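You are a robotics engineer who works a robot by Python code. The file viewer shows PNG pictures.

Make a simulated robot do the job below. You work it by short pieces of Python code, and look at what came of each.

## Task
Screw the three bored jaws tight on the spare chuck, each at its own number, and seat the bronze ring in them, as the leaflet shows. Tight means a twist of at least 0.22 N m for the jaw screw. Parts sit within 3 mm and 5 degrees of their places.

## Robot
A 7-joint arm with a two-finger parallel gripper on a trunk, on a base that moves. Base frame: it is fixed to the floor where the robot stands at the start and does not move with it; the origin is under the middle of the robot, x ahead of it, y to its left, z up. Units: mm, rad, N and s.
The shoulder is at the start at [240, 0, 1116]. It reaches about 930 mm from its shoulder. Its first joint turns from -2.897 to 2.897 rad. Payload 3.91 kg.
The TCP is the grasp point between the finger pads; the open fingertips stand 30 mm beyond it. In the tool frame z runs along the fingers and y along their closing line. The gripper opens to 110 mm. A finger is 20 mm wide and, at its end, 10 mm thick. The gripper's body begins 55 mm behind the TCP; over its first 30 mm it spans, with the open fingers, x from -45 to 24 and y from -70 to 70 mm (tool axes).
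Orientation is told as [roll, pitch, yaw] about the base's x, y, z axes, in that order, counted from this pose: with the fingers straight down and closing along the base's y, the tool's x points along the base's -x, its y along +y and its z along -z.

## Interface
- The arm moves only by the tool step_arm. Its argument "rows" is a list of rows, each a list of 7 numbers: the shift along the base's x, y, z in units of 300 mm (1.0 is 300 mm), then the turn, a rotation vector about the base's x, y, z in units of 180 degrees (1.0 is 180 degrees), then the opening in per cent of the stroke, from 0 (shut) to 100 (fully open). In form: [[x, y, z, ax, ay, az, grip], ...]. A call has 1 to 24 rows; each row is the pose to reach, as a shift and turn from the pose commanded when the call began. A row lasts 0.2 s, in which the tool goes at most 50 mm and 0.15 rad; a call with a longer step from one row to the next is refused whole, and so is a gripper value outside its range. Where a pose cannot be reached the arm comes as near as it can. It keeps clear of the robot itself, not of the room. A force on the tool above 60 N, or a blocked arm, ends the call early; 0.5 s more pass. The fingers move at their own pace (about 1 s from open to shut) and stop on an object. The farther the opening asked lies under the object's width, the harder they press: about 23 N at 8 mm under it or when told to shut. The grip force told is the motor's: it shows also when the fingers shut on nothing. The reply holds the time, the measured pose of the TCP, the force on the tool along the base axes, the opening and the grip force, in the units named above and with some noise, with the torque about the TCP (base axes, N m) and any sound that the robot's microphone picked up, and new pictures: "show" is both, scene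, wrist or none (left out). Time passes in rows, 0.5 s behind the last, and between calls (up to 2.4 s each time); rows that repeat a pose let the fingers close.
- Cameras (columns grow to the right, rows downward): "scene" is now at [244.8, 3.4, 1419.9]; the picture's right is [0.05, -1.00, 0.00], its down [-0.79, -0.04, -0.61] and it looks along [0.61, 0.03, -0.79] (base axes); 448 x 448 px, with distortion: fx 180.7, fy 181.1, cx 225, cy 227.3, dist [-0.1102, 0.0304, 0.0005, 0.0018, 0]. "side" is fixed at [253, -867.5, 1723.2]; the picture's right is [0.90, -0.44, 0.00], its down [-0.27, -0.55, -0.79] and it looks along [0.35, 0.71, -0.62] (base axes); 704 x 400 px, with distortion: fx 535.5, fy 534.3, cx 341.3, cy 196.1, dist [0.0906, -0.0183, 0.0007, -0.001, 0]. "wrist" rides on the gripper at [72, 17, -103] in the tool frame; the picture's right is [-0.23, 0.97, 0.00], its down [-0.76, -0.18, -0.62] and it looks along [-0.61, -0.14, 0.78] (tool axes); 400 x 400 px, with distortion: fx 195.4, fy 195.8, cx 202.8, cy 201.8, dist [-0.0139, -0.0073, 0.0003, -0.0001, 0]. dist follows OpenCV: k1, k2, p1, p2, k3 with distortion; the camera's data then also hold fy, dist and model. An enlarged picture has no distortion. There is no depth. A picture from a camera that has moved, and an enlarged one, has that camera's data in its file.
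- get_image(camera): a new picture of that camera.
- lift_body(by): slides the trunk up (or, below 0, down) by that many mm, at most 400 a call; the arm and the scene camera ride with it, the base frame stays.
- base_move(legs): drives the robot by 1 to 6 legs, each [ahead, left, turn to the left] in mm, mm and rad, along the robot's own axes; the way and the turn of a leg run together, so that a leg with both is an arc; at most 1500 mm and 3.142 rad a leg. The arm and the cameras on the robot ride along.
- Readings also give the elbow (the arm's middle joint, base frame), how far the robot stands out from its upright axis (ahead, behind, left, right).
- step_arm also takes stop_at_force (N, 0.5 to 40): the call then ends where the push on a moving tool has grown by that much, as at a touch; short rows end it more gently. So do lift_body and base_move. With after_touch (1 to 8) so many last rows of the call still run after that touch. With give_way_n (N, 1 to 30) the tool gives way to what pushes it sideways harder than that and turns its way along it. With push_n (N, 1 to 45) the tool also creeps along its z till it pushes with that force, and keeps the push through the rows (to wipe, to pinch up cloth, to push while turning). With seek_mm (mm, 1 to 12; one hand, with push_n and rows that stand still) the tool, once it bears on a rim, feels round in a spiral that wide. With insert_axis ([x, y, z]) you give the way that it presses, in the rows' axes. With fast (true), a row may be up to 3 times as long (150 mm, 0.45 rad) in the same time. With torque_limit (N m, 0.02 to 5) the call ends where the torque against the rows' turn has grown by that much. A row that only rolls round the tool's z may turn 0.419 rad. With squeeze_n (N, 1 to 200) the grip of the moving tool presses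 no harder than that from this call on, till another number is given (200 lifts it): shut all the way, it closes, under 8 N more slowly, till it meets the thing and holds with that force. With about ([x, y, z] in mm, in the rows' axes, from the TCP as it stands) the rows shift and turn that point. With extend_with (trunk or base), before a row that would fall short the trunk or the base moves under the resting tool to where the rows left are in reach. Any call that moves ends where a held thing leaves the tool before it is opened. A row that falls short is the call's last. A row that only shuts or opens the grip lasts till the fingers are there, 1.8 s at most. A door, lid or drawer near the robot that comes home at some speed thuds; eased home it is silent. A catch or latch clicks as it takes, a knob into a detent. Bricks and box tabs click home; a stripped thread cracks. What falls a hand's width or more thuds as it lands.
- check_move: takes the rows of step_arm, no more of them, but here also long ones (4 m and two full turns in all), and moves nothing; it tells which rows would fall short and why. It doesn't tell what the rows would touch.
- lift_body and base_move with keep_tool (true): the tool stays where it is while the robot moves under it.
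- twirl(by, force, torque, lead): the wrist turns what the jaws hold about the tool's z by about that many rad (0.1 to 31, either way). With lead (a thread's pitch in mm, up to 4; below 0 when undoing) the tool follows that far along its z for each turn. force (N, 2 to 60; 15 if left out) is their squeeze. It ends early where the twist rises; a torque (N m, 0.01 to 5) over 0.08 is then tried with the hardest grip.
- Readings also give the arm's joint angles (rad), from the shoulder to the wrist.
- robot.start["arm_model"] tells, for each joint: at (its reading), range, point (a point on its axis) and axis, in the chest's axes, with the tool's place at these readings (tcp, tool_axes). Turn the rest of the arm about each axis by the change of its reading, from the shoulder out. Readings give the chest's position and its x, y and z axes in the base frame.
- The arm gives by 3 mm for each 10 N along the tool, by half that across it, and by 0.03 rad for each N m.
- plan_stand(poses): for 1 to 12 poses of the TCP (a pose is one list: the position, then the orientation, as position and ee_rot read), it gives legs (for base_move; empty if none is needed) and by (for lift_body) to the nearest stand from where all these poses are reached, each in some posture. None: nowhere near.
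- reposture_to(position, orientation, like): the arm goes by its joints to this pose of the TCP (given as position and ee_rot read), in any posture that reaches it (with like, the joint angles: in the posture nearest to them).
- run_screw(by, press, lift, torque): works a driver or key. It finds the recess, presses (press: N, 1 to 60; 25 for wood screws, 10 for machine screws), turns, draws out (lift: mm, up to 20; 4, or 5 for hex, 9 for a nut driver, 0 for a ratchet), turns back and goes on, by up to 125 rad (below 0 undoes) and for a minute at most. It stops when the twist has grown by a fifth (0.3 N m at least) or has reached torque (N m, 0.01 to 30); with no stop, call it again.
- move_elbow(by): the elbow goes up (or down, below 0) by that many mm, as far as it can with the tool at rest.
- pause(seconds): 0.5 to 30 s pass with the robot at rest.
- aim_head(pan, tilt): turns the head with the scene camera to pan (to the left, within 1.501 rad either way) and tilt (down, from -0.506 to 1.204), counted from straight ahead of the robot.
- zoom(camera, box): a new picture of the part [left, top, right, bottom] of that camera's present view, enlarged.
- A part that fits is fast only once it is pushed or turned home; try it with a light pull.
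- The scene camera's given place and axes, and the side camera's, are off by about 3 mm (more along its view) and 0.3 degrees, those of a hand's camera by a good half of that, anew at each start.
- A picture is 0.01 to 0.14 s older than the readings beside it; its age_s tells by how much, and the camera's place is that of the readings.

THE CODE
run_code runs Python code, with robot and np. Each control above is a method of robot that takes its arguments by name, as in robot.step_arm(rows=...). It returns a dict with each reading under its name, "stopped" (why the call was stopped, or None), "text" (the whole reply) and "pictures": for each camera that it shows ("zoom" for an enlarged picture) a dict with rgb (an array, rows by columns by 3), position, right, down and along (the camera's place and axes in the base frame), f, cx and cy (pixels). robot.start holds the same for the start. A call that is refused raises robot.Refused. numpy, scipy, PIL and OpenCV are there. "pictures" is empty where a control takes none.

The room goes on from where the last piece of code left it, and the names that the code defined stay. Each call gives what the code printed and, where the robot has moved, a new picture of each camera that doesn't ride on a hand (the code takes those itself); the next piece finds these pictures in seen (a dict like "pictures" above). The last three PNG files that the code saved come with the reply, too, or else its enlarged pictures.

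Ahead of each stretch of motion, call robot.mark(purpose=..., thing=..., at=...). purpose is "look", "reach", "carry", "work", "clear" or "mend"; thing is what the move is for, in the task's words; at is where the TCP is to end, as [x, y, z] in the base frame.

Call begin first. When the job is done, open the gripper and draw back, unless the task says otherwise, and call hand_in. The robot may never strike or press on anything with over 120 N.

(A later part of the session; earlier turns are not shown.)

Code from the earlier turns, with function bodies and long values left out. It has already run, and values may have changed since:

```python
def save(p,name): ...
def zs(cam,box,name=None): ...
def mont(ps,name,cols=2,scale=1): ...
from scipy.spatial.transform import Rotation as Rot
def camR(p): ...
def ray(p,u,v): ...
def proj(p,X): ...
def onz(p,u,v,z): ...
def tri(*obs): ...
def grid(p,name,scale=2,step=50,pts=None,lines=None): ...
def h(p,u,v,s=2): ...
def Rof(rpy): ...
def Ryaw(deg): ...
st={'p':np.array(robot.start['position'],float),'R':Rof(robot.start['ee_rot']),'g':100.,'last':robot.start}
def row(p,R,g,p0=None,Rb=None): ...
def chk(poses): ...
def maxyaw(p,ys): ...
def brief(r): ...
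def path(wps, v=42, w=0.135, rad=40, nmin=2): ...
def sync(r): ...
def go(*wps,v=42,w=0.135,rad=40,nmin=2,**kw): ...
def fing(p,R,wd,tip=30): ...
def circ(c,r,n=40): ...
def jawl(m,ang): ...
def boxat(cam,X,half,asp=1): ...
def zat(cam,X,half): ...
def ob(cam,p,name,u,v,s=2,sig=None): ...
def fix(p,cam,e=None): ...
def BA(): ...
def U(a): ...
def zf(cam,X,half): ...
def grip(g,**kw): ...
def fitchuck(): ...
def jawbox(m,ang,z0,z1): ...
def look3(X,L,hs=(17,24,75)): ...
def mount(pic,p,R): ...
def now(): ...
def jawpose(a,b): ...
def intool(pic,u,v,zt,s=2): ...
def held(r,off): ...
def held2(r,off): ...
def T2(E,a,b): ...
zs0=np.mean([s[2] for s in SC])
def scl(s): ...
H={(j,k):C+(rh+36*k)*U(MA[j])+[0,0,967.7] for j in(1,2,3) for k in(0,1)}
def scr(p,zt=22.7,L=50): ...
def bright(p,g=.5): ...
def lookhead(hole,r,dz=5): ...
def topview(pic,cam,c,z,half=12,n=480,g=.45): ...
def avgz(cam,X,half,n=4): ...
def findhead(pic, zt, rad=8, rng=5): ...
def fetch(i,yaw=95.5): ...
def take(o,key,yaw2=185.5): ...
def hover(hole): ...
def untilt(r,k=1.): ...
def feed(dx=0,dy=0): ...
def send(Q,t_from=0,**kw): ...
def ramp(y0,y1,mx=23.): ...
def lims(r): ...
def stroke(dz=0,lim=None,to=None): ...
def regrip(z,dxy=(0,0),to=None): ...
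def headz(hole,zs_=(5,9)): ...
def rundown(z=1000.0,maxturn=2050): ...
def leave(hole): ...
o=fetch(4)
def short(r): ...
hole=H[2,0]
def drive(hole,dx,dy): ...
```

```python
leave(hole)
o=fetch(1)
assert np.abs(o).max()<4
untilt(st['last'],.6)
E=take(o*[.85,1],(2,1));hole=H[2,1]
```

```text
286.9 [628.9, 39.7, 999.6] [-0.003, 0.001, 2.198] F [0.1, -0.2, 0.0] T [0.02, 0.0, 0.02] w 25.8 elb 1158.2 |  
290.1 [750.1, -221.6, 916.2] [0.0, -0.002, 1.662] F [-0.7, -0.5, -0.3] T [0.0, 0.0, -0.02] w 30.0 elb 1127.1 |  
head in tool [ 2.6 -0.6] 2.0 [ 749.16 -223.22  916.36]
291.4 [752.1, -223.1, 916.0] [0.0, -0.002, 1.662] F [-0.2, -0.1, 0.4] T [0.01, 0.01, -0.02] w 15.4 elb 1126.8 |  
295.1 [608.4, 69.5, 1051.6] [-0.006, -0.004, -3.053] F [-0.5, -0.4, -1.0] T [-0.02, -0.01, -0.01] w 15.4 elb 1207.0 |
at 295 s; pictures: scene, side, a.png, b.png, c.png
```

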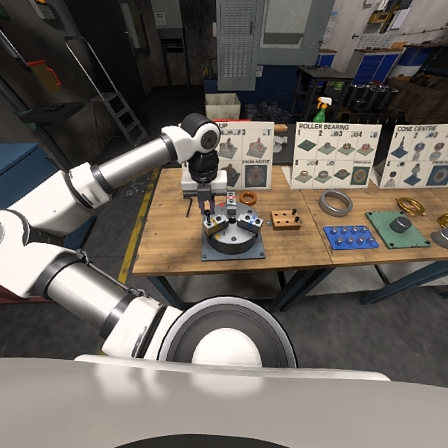

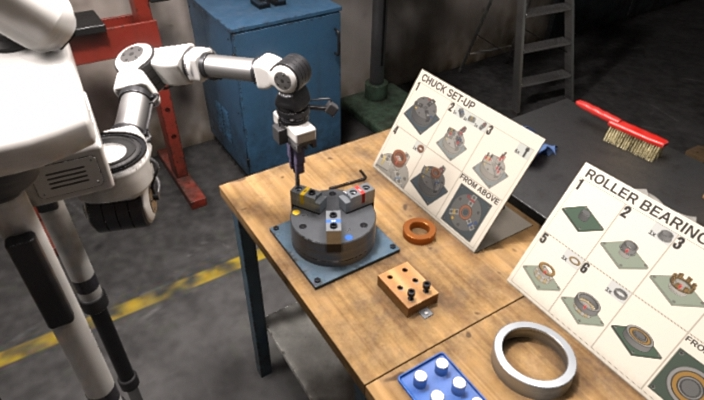

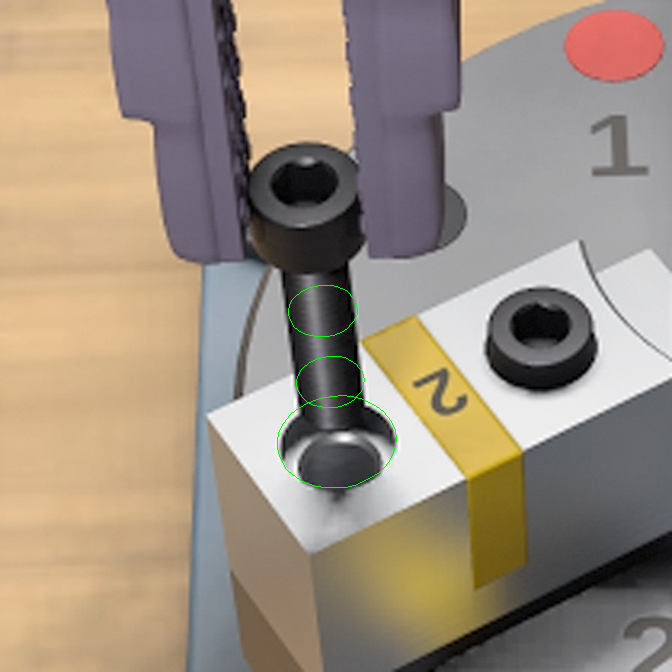

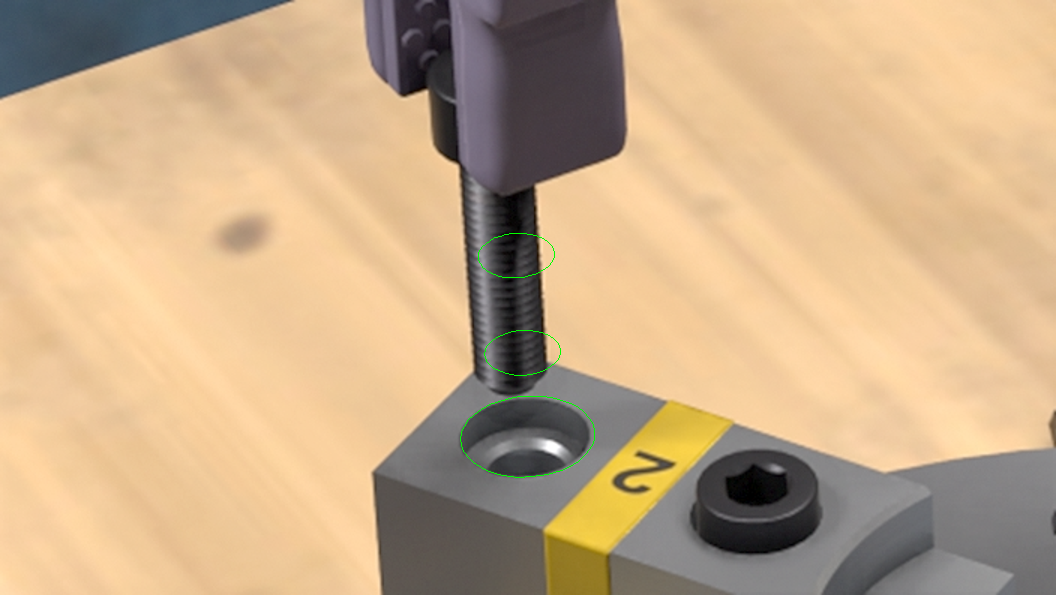

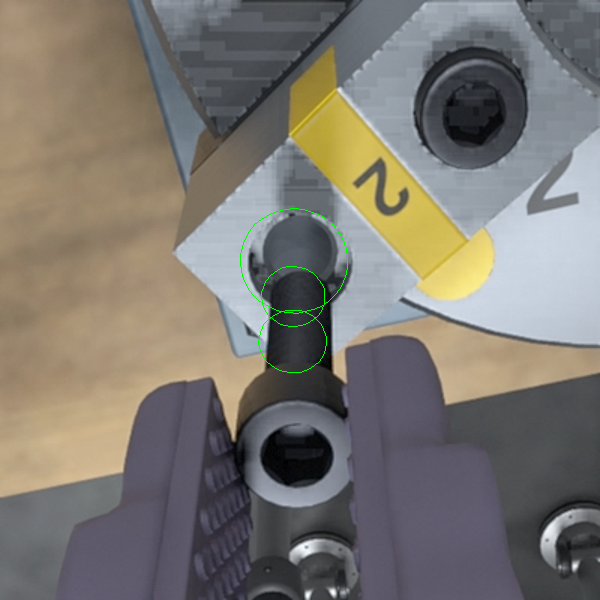

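```python
o,sc,L=findhead(E[2],23.0);print(o,sc)
X=tri(h(fix(E[0],'scene'),305,182,1.5),h(fix(E[1],'side'),487,85,1.5));print(X,hole,st['p'])
grid(bright(fix(E[2],'wrist'),.7),'a.png',1.5,lines=L)
```

```text
[ 3.3 -0.6] 1.0492688
(array([ 606.48,   70.09, 1026.41]), np.float64(0.6118034884792676)) [608.62  69.99 967.7 ] [ 608.62   69.99 1051.  ]
at 295 s; pictures: a.png
```

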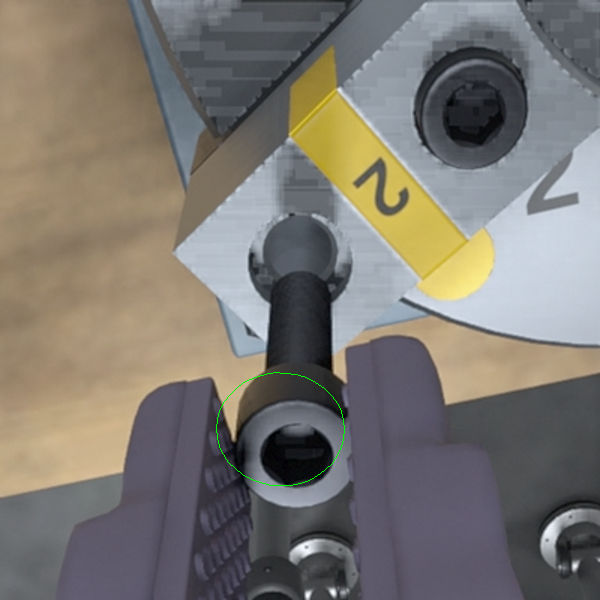

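```python
print(intool(E[2],297,455,24,1.5),intool(E[2],297,455,23,1.5),now()[0])
print(tri(h(fix(E[0],'scene'),305,182,1.5),h(fix(E[2],'wrist'),297,455,1.5)))
```

```text
[-1.07  0.47 24.  ] [-0.49  0.61 23.  ] [ 608.58   69.92 1051.92]
(array([ 606.81,   69.88, 1026.91]), np.float64(0.35110866940061064))
at 295 s; pictures: none, as the robot has not moved
```

```python
def rundown(z=1000.0,maxturn=2050,dxy=(0,0)):
    while st['turned']<maxturn:
        r=regrip(z,dxy);dxy=(0,0)
        if r['stopped'] or not 12<r['gripper_width']<17: print('odd');return r
        late=st['turned']>1250
        r=stroke(lim=0.15 if late else None)
        print('  turned',round(st['turned']))
        if r['stopped']: return r
    return r
def drive(hole,dx,dy,zexp=1002.4,dxy=(0,0)):
    r=feed(dx,dy)
    zc=(r['position'][2]+now()[0][2])/2;print('contact',zc)
    assert r['stopped'] and abs(zc-zexp)<2.3
    robot.mark(purpose='work',thing='jaw screw',at=[hole[0],hole[1],999.5])
    st['p'][2]=(zc+zexp)/2;st['turned']=0
    r=stroke(dz=1.0);untilt(r,.5)
    if r['stopped']: return r
    r=rundown(1000.2,dxy=dxy)
    headz(hole,(5,));return r
r=drive(hole,1.4,-0.1,1004,(-0.8,0))
```

```text
298.2 [610.0, 69.7, 1002.9] [-0.005, -0.003, -3.055] F [-0.6, -0.1, 0.7] T [-0.03, 0.01, -0.03] w 15.4 elb 1187.2 | stopped in row 13: the force on the tool changed by as much as was ask 
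contact 1003.6956818399756
300.7 [608.7, 69.8, 1003.5] [-0.01, 0.004, -0.564] F [-5.0, -2.1, 2.2] T [0.04, 0.11, 0.03] w 13.7 elb 1135.6 |  
305.7 [610.1, 69.1, 999.2] [0.0, -0.003, -1.282] F [-3.8, -1.7, -0.6] T [-0.03, 0.05, -0.03] w 15.1 elb 1233.5 |  
309.1 [608.4, 70.7, 997.7] [0.001, -0.002, -0.534] F [-3.0, -1.0, 0.5] T [-0.03, 0.13, 0.04] w 15.2 elb 1149.4 |  
  turned 534
313.9 [609.0, 69.7, 1000.0] [0.004, -0.001, -1.271] F [-0.8, -1.2, -0.9] T [0.01, 0.07, 0.02] w 15.7 elb 1237.4 |  
317.3 [608.0, 70.0, 998.6] [0.003, -0.001, -0.537] F [-1.4, -2.5, 0.2] T [-0.12, 0.12, 0.02] w 15.7 elb 1144.8 |  
  turned 852
322.0 [608.7, 70.0, 1000.2] [0.0, -0.002, -1.273] F [-1.7, 0.4, 0.3] T [0.02, 0.03, 0.02] w 15.3 elb 1233.4 |  
325.4 [609.2, 68.7, 998.5] [-0.003, 0.001, -0.53] F [-6.2, -3.4, 0.3] T [-0.08, 0.15, 0.01] w 13.6 elb 1143.9 |  
  turned 1169
330.4 [607.8, 69.1, 1000.1] [0.002, -0.003, -1.272] F [-2.8, -0.5, 0.0] T [0.0, 0.05, 0.0] w 15.0 elb 1251.6 |  
333.8 [608.5, 69.9, 999.4] [0.003, -0.001, -0.513] F [-2.3, -3.8, 0.6] T [-0.05, 0.11, 0.04] w 14.1 elb 1137.8 |  
  turned 1485
338.6 [606.7, 69.7, 999.6] [0.0, -0.003, -1.278] F [-1.9, -0.6, -0.4] T [-0.02, 0.04, -0.01] w 15.0 elb 1238.7 |  
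341.2 [608.2, 71.6, 1000.6] [0.005, 0.002, 1.563] F [-0.7, 2.1, -0.1] T [0.09, 0.03, 0.1] w 14.0 elb 1147.9 | stopped in row 11: the torque grew by the amount asked; the commanded  
  turned 1683
at 341 s; pictures: scene, side, a.png
```

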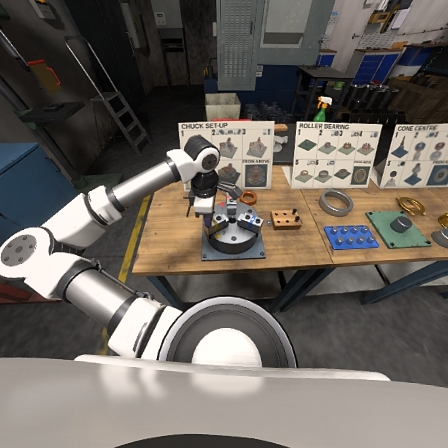

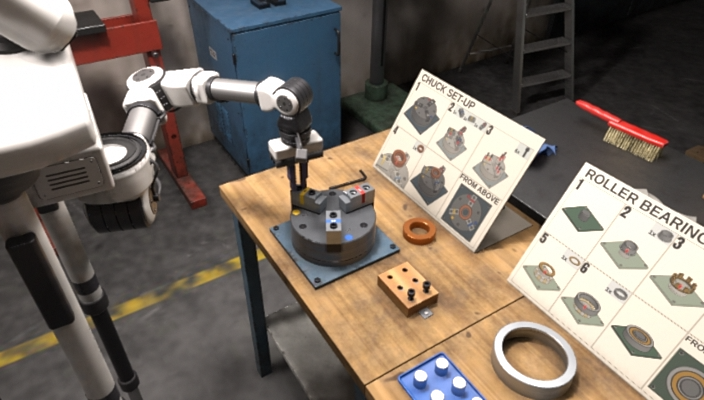

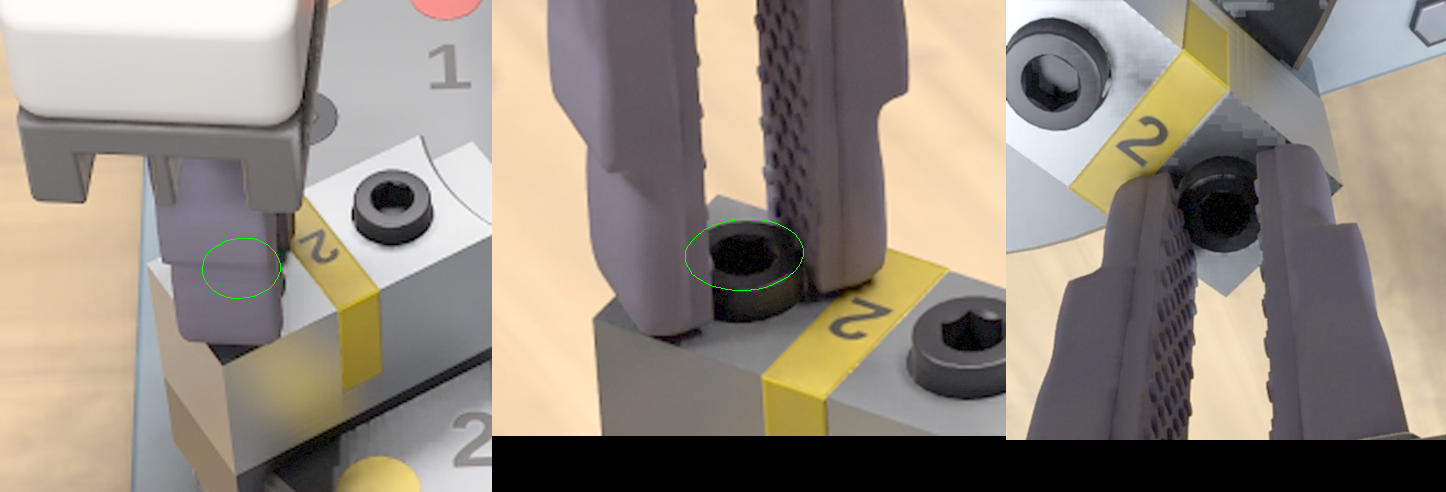

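```python
zs0-=0.7
leave(hole)
o=fetch(5)
assert np.abs(o).max()<4.5
zt=(st['last']['position'][2]+now()[0][2])/2-892.3;o[0]-=0.58*(zt-22.3);print(zt,o)
untilt(st['last'],.6)
E=take(o*[.9,1],(1,0));hole=H[1,0]
```

```text
342.0 [608.3, 71.3, 1000.6] [0.008, 0.001, 1.567] F [-0.8, 1.2, -0.2] T [0.04, 0.0, -0.04] w 25.5 elb 1150.3 |  
345.7 [715.3, -263.4, 910.5] [0.004, 0.0, 1.671] F [-0.2, 0.5, 0.1] T [0.0, -0.03, 0.02] w 28.6 elb 1156.9 |  
head in tool [-3.2 -0.4] 2.0 [ 715.58 -264.79  912.18]
19.0376516944184 [-1.31 -0.4 ]
346.8 [715.5, -261.1, 912.7] [0.004, 0.002, 1.671] F [0.0, -0.4, -0.5] T [0.01, -0.03, -0.01] w 15.7 elb 1159.3 |  
350.2 [717.2, -0.8, 1048.6] [-0.004, 0.001, -3.048] F [-0.5, 0.0, -0.8] T [0.0, 0.0, 0.02] w 15.7 elb 1239.7 |
at 350 s; pictures: scene, side, a.png, b.png, c.png
```

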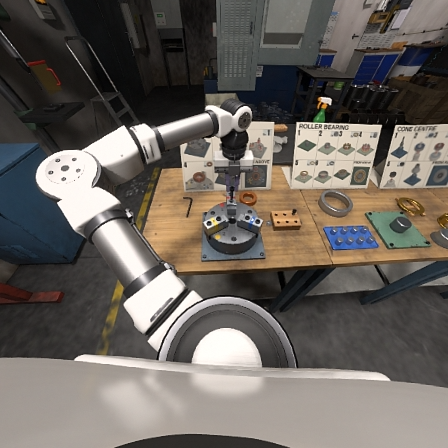

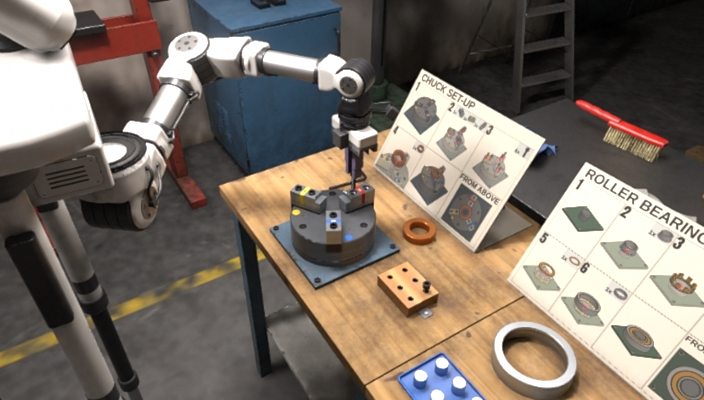

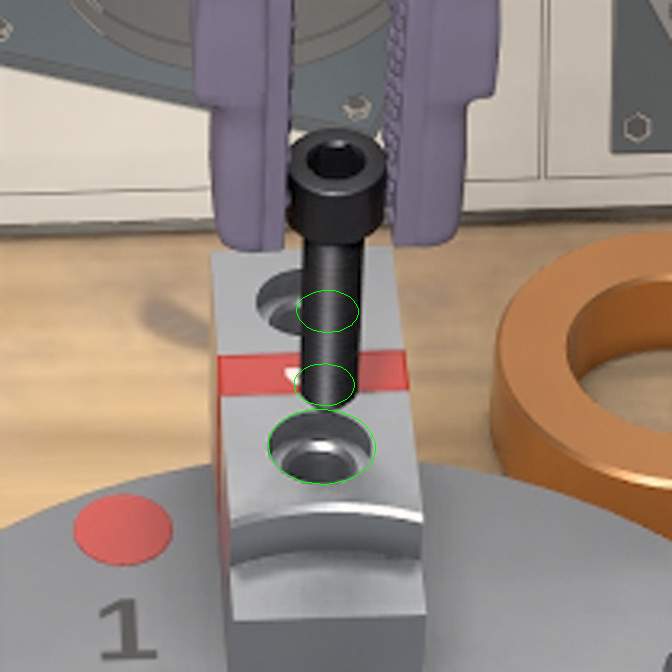

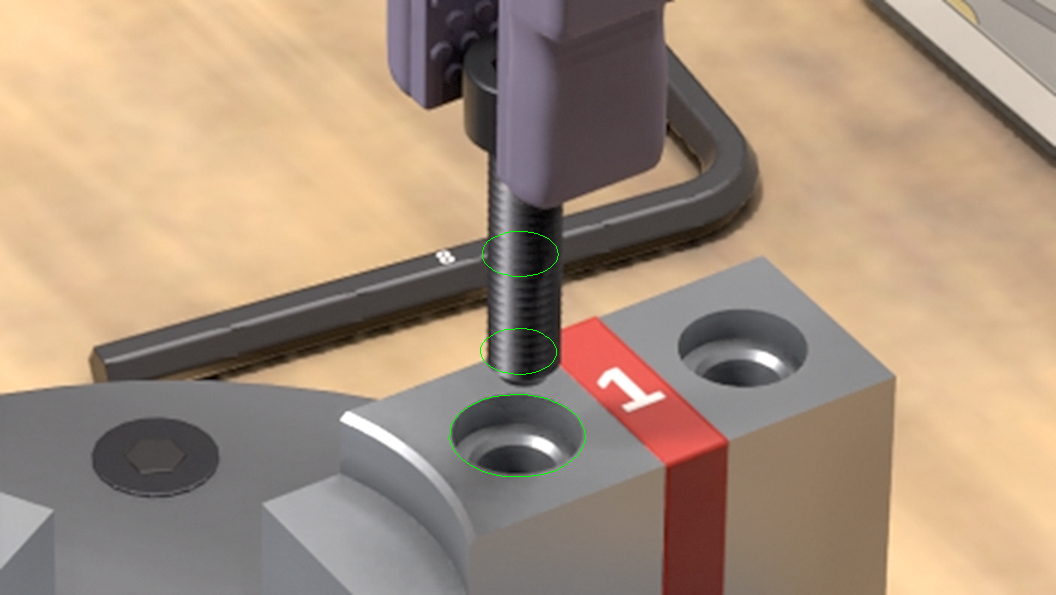

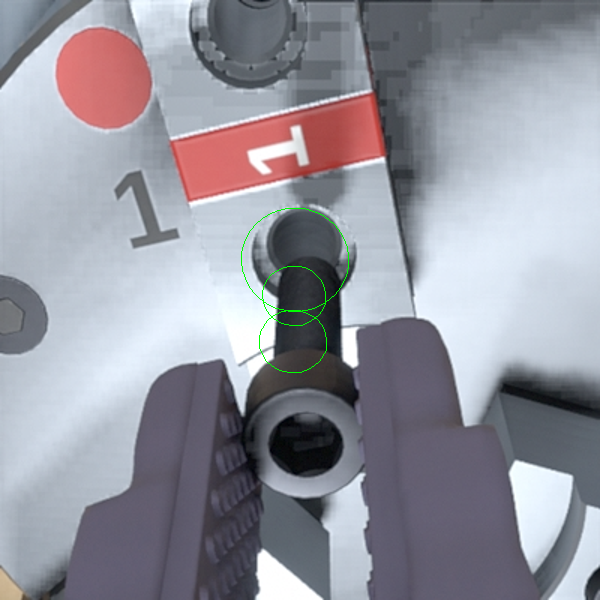

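```python
print(intool(E[2],305,443,20.3,1.5))
r=drive(hole,-0.5,0.65,1000.4)
```

```text
[ 0.34  0.43 20.3 ]
353.3 [715.6, 0.2, 999.8] [-0.004, 0.001, -3.05] F [-0.5, 0.4, 0.4] T [0.02, -0.01, -0.03] w 15.7 elb 1218.9 | stopped in row 13: the force on the tool changed by as much as was ask 
contact 1000.4415946564218
355.9 [715.8, 0.8, 998.3] [0.001, -0.003, -0.561] F [2.8, 1.2, -0.5] T [0.01, 0.0, -0.02] w 15.7 elb 1145.3 |  
360.4 [715.7, 0.4, 999.3] [-0.002, 0.005, -1.288] F [0.1, -0.7, 0.5] T [-0.01, 0.01, -0.01] w 15.4 elb 1236.2 |  
363.8 [716.2, -0.4, 997.1] [-0.002, 0.007, -0.549] F [2.4, -0.1, -0.6] T [-0.01, -0.02, 0.02] w 15.3 elb 1147.1 |  
  turned 535
368.6 [716.2, -0.2, 999.5] [0.0, 0.008, -1.287] F [2.2, 0.4, 0.2] T [0.03, -0.05, 0.0] w 14.9 elb 1240.9 |  
372.0 [715.0, 1.1, 998.5] [0.001, 0.005, -0.551] F [-1.2, 2.8, -0.4] T [0.03, 0.03, 0.05] w 14.9 elb 1142.6 |  
  turned 853
376.8 [715.7, 0.3, 999.4] [0.002, 0.004, -1.285] F [1.4, 0.4, 0.8] T [0.02, -0.07, -0.05] w 15.4 elb 1240.5 |  
380.9 [715.8, 1.1, 997.8] [-0.001, 0.005, -0.548] F [-2.0, -0.2, -0.2] T [0.02, -0.03, -0.01] w 15.3 elb 1143.9 |  
  turned 1170
385.9 [715.2, 0.4, 1000.7] [0.001, 0.005, -1.285] F [1.6, 0.3, 0.9] T [-0.03, -0.06, 0.02] w 14.9 elb 1246.4 |  
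389.3 [715.3, 0.7, 999.8] [-0.001, 0.006, -0.54] F [-0.6, 0.6, -0.2] T [0.02, 0.0, -0.01] w 13.2 elb 1143.6 |  
  turned 1487
394.1 [715.9, 2.6, 1002.0] [0.004, 0.005, -1.288] F [1.1, 2.7, 0.5] T [0.04, -0.01, 0.03] w 13.2 elb 1246.0 |  
396.3 [716.1, 2.2, 1002.3] [-0.001, 0.007, 2.437] F [0.5, 0.0, 1.1] T [-0.01, -0.02, 0.17] w 13.9 elb 1177.8 | stopped in row 9: the torque grew by the amount asked; the commanded p 
  turned 1634
at 396 s; pictures: scene, side, a.png
```

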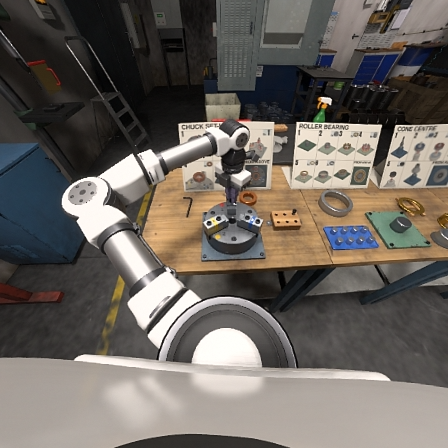

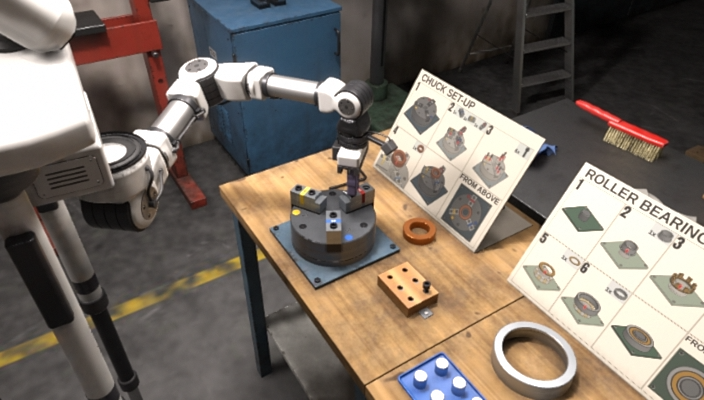

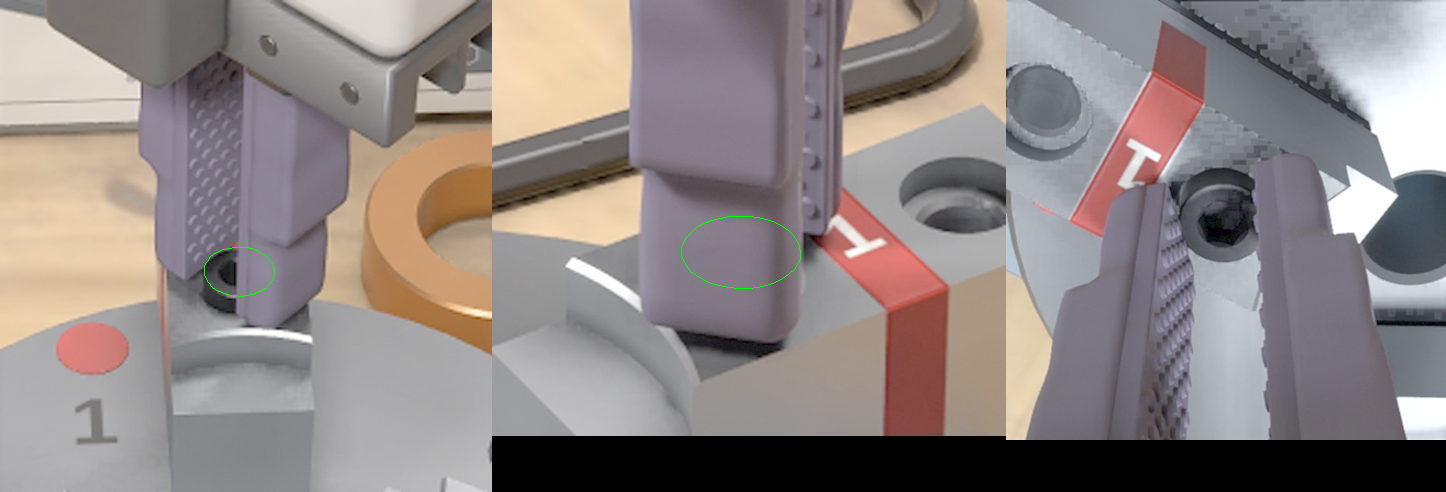

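```python
leave(hole);st['p']=np.array([hole[0],hole[1]+.3,1000.0])
o=fetch(2)
assert np.abs(o).max()<4.5
zt=((st['last']['position'][2]+now()[0][2])/2+914.7)/2-892.3;o[0]-=0.58*(zt-22.3);print(zt,o)
untilt(st['last'],.6)
E=take(o*[.9,1],(1,1));hole=H[1,1]
```

```text
397.8 [715.6, -0.4, 1000.4] [-0.001, 0.007, 2.43] F [-0.3, -0.7, 0.3] T [0.01, 0.03, -0.01] w 25.2 elb 1180.9 |  
400.9 [755.1, -258.5, 914.8] [0.006, -0.004, 1.664] F [0.2, -0.2, -0.2] T [0.0, 0.03, 0.03] w 29.6 elb 1132.0 |  
head in tool [ 0.9 -0.9] 2.0 [ 753.74 -259.3   916.69]
22.923370302507465 [ 0.54 -0.9 ]
402.4 [755.3, -258.4, 915.2] [-0.005, 0.007, 1.655] F [1.0, -0.8, 0.2] T [0.0, 0.01, -0.02] w 15.5 elb 1131.8 |  
405.9 [751.1, 1.9, 1051.8] [-0.006, 0.004, -3.054] F [0.5, -0.4, 0.0] T [-0.02, -0.02, 0.05] w 15.5 elb 1216.7 |
at 406 s; pictures: scene, side, a.png, b.png, c.png
```

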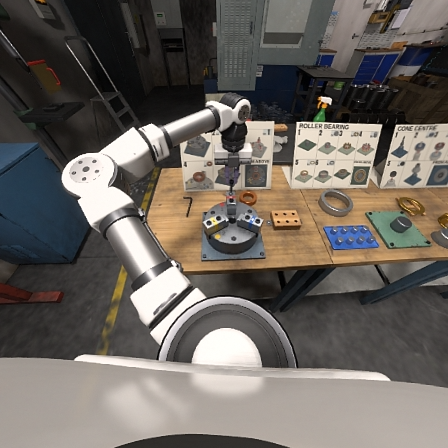

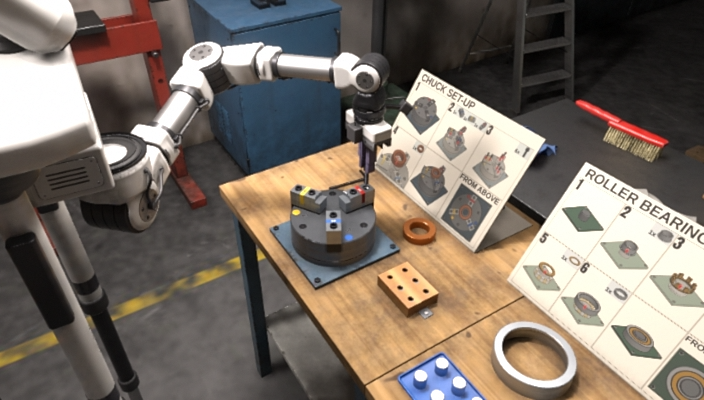

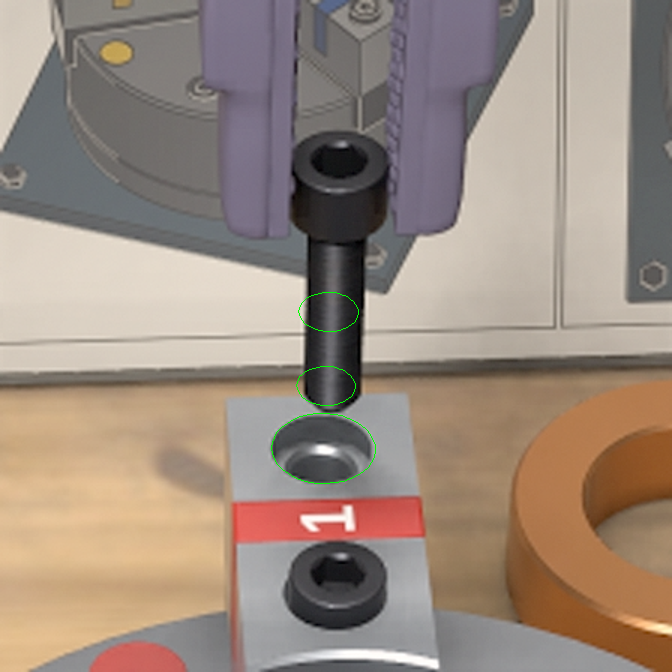

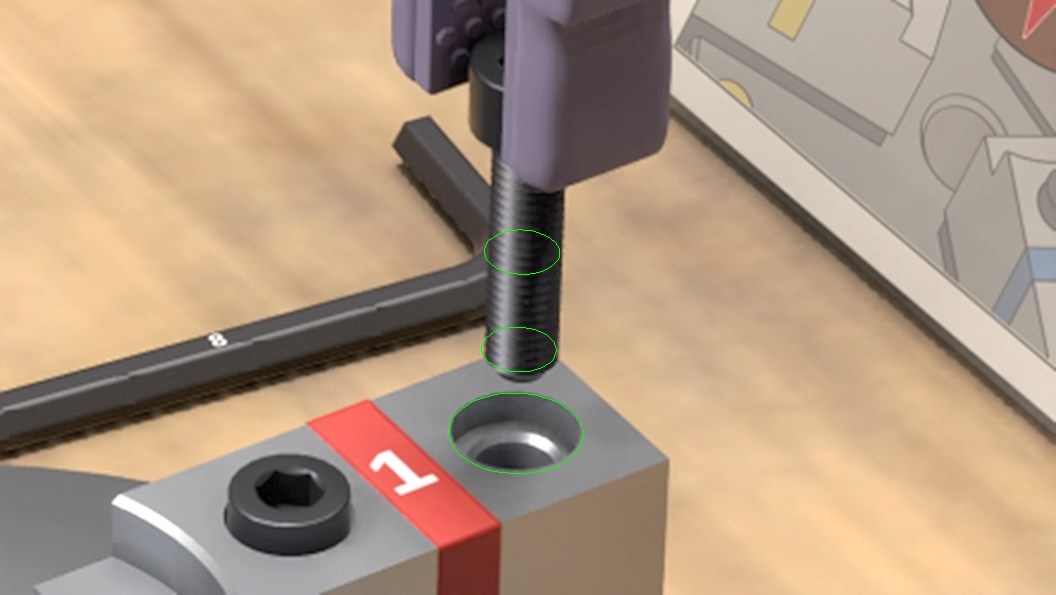

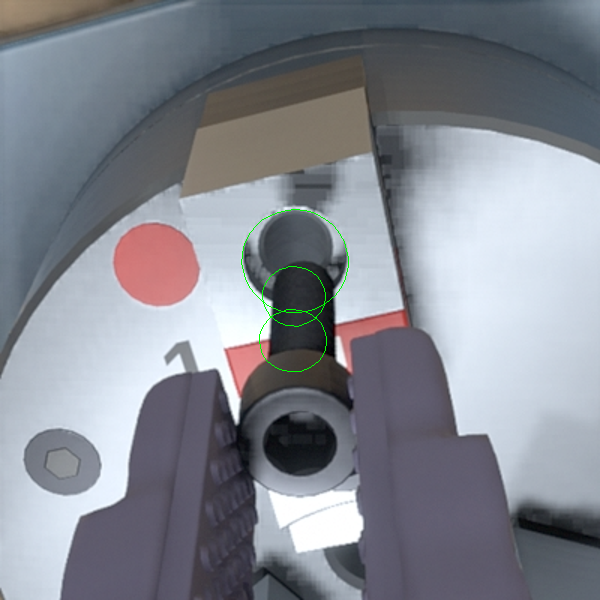

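```python
r=drive(hole,0.1,1.1,1002.8)
```

```text
408.9 [753.5, 3.6, 1001.8] [-0.004, 0.003, -3.059] F [0.9, 0.0, 0.2] T [-0.06, -0.03, 0.0] w 15.3 elb 1196.7 | stopped in row 13: the force on the tool changed by as much as was ask 
contact 1001.9969775994475
411.7 [751.0, 4.0, 1002.1] [-0.005, 0.002, -0.501] F [-0.1, -3.9, 1.5] T [0.02, -0.01, 0.01] w 15.1 elb 1139.3 |  
416.2 [751.4, 3.4, 1000.8] [-0.004, 0.003, -1.208] F [-2.4, -0.9, 0.4] T [-0.05, 0.05, 0.04] w 15.4 elb 1244.9 |  
419.6 [751.6, 3.6, 999.5] [-0.005, 0.003, -0.463] F [-0.4, -3.6, -0.8] T [-0.03, -0.03, 0.04] w 15.4 elb 1138.4 |  
  turned 531
424.6 [751.3, 3.7, 1000.6] [0.0, 0.004, -1.205] F [0.5, 0.4, -0.2] T [0.03, -0.02, 0.02] w 14.8 elb 1237.0 |  
428.0 [751.5, 3.3, 998.8] [-0.002, 0.005, -0.472] F [-1.4, -2.6, 0.0] T [-0.01, -0.01, 0.02] w 14.8 elb 1138.9 |  
  turned 848
432.7 [752.3, 4.1, 1000.8] [0.0, 0.001, -1.205] F [1.4, 1.1, 0.9] T [0.01, -0.06, 0.01] w 13.6 elb 1240.3 |  
436.0 [751.0, 3.2, 997.9] [-0.003, 0.007, -0.472] F [-1.4, -2.5, 0.3] T [-0.05, 0.0, 0.01] w 13.7 elb 1141.6 |  
  turned 1166
440.8 [752.5, 4.7, 999.0] [-0.003, 0.003, -1.211] F [-1.3, -0.1, -0.3] T [0.0, 0.03, 0.0] w 15.3 elb 1235.8 |  
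444.2 [752.2, 2.8, 997.7] [-0.008, 0.003, -0.472] F [-2.0, -2.9, -0.3] T [-0.04, 0.01, 0.03] w 13.3 elb 1133.3 |  
  turned 1483
449.0 [751.7, 3.4, 1000.8] [-0.001, 0.004, -1.206] F [0.1, 0.0, -0.1] T [-0.03, 0.01, 0.0] w 15.0 elb 1242.9 |  
451.6 [751.6, 3.9, 1000.7] [0.0, 0.002, 1.631] F [-1.3, -1.1, 1.6] T [0.02, 0.02, 0.09] w 13.8 elb 1166.5 | stopped in row 11: the torque grew by the amount asked; the commanded  
  turned 1681
at 452 s; pictures: scene, side, a.png
```

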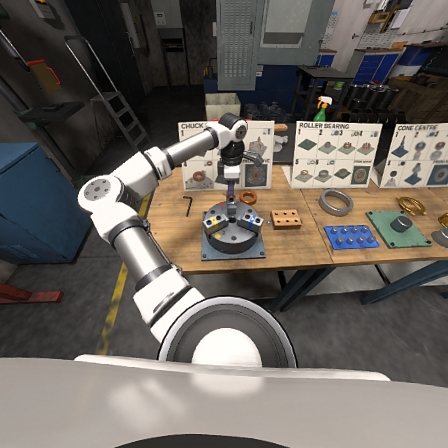

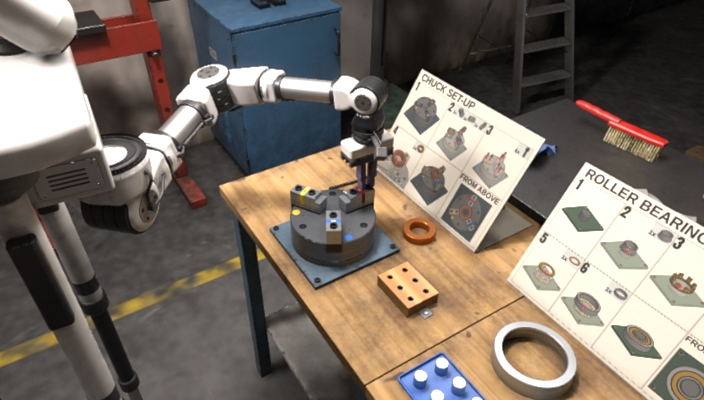

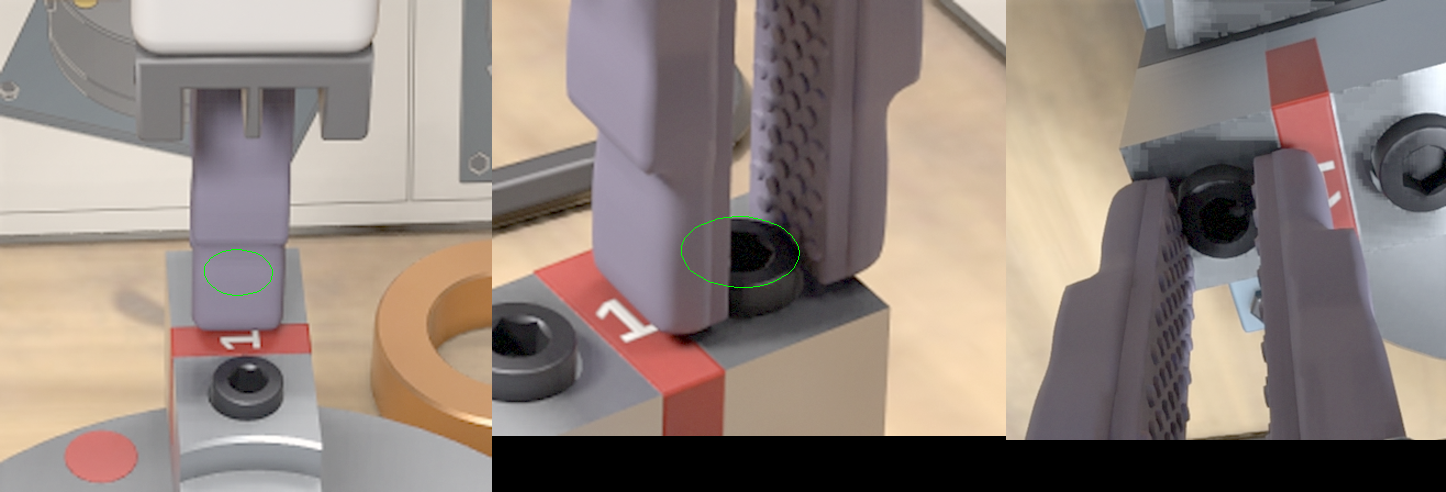

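```python
K0=zat('scene',[800,200,843],15);K1=zat('side',[800,200,843],17)
grid(bright(K0,.6),'a.png',2);grid(bright(K1,.6),'b.png',2)
K2=zat('scene',[731,-224,870],16);K3=zat('side',[731,-224,870],26)
mont([K2,K3],'c.png',scale=1.3)
```

```text
at 452 s; pictures: a.png, b.png, c.png
```

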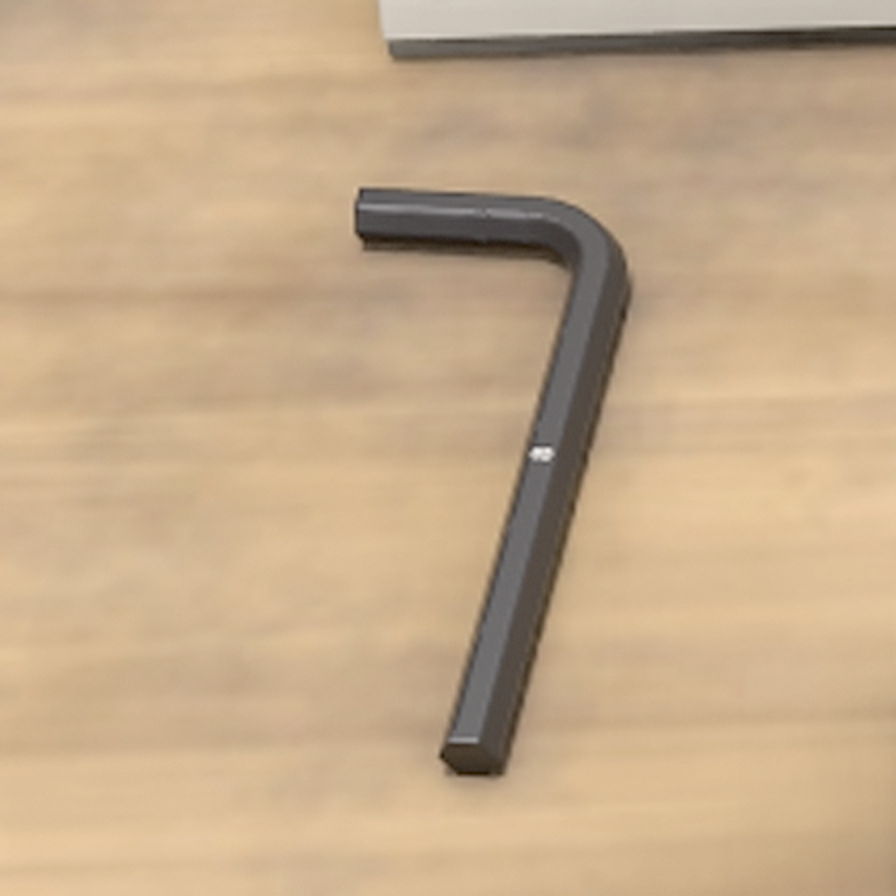

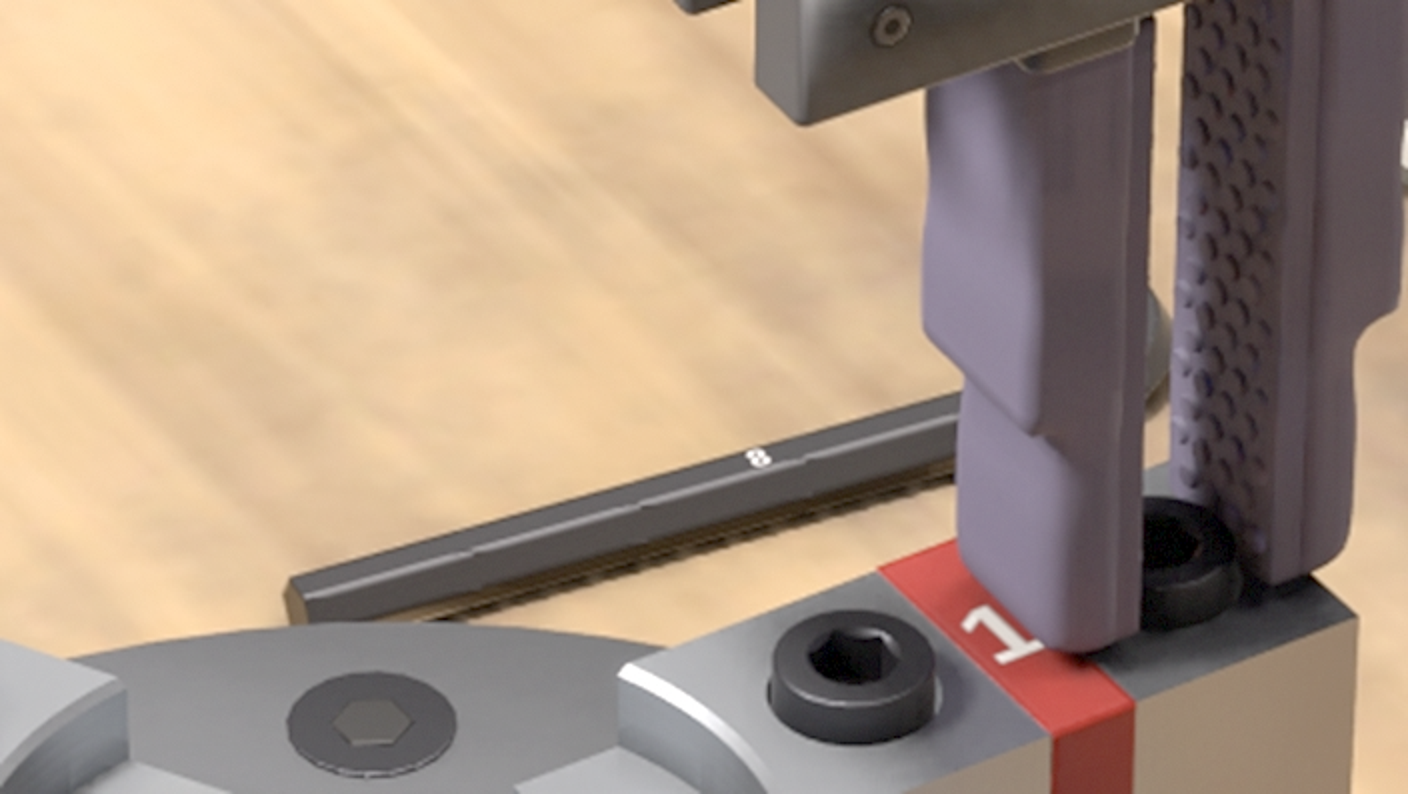

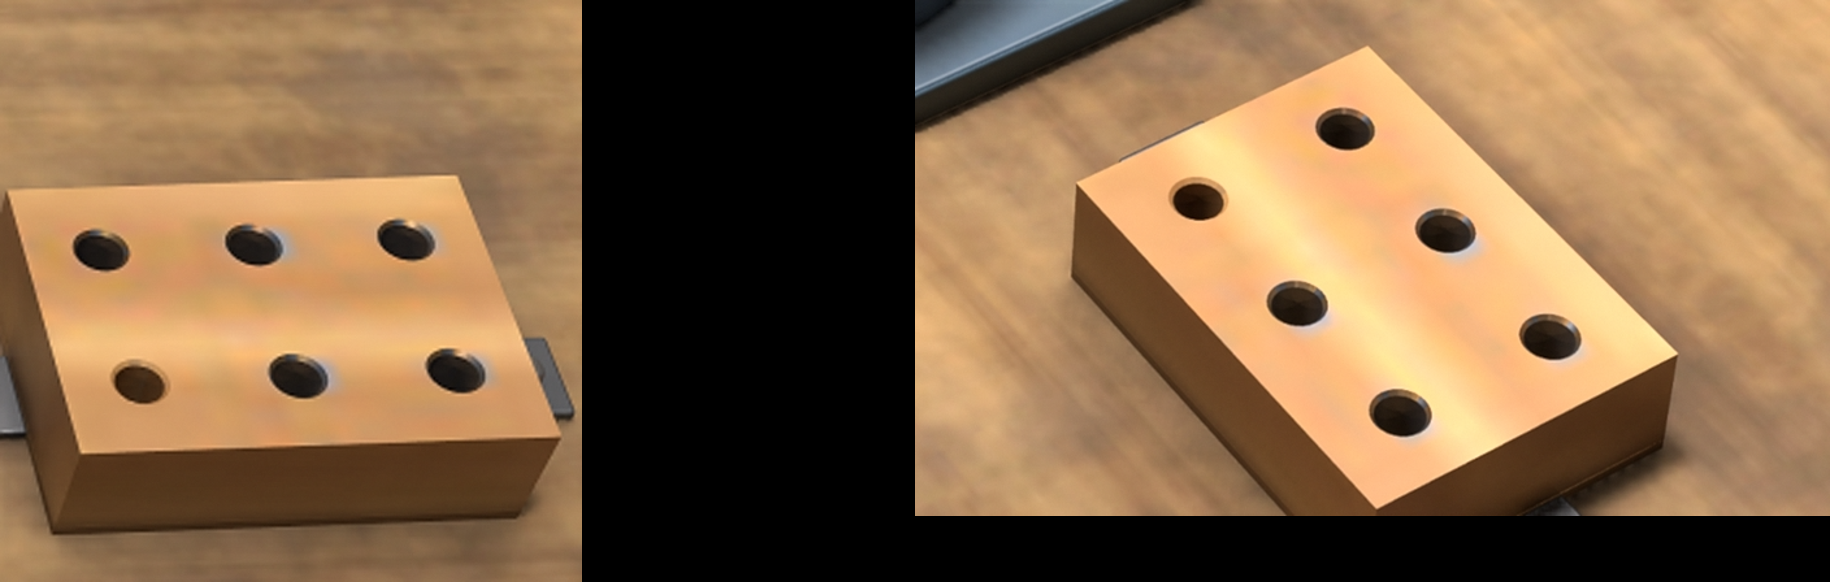

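```python
k0=fix(K0,'scene');k1=fix(K1,'side')
m8=tri(h(k0,542,454),h(k1,758,459));tp=tri(h(k0,465,740),h(k1,298,586));print(m8,tp)
zk=m8[0][2]
for nm,q in {'long tip':(465,740),'8':(542,454),'near bend':(595,275),'short tip':(360,197),'short mid':(520,205)}.items(): print(nm,onz(*h(k0,*q),zk))
print('bench',onz(*h(k0,480,773),zk-8),tri(h(fix(K2,'scene'),517,516,1.3),h(fix(K3,'side'),1378-915,590,1.3)))
BH={}
for i,(a,b) in enumerate([((101,250),(1345,129)),((254,245),(1445,231)),((406,239),(1550,337)),((140,381),(1198,199)),((298,376),(1297,303)),((456,370),(1400,413))]):
    BH[i],e=tri(h(fix(K2,'scene'),*a,1.3),h(fix(K3,'side'),b[0]-915,b[1],1.3));print(i,BH[i],e)
def Rh(phi):  # hand level, fingers heading phi, camera on top
    z=U(phi);x=np.array([0,0,1.]);return np.c_[x,np.cross(z,x),z]
def chkR(poses):
    Rb=Ryaw(st['yaw']);r=robot.check_move(rows=[row(p,R,20,st['p'],Rb) for p,R in poses]);print(r['text'][:330])
def mid(Ra,Rb,t): return Rot.from_rotvec(t*Rot.from_matrix(Rb@Ra.T).as_rotvec()).as_matrix()@Ra
for phi in(0,-20,-35):
    tcp=BH[5]*[1,1,0]-26*U(phi)
    chkR([([752,3,1040],Ryaw(100)),([826,187,1000],Ryaw(180)),([826,187,870],Ryaw(180)),([826,187,1060],Ryaw(180)),([760,-40,1130],mid(Ryaw(180),Rh(phi),.5)),(tcp+[0,0,1080],Rh(phi)),(tcp+[0,0,928],Rh(phi))])
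```

```text
(array([800.57, 184.17, 847.41]), np.float64(0.06240628707547423)) (array([740.87, 185.58, 847.83]), np.float64(0.012693529628274754))
long tip [741.23 185.71 847.41]
8 [800.66 184.2  847.41]
near bend [840.88 182.41 847.41]
short tip [857.23 223.35 847.41]
short mid [856.57 197.15 847.41]
bench [741.82 184.89 839.41] (array([ 698.15, -281.58,  840.7 ]), np.float64(1.4477496054934884))
0 [ 747.85 -186.71  869.6 ] 0.13512031021009477
1 [ 751.01 -222.64  869.67] 0.16815816989055726
2 [ 754.44 -258.49  869.71] 0.25455530896937106
3 [ 707.99 -190.26  869.64] 0.25453426996698303
4 [ 711.25 -226.12  869.7 ] 0.12704303136062678
5 [ 714.51 -262.13  869.75] 0.24568770416154642
every row is in reach
would fall short: row 6, 7 (row 6: joint 5 at its end (1 is at the shoulder); short by 54.0 mm and 0.192 rad; another posture of the arm reaches the last pose; with extend_with the robot looks for a place from which the rows are in reach)
would fall short: row 6, 7 (row 6: joint 5 at its end (1 is at the shoulder); short by 37.0 mm and 0.14 rad; another posture of the arm reaches the last pose; with extend_with the robot looks for a place from which the rows are in reach)
at 452 s; pictures: scene, side
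```

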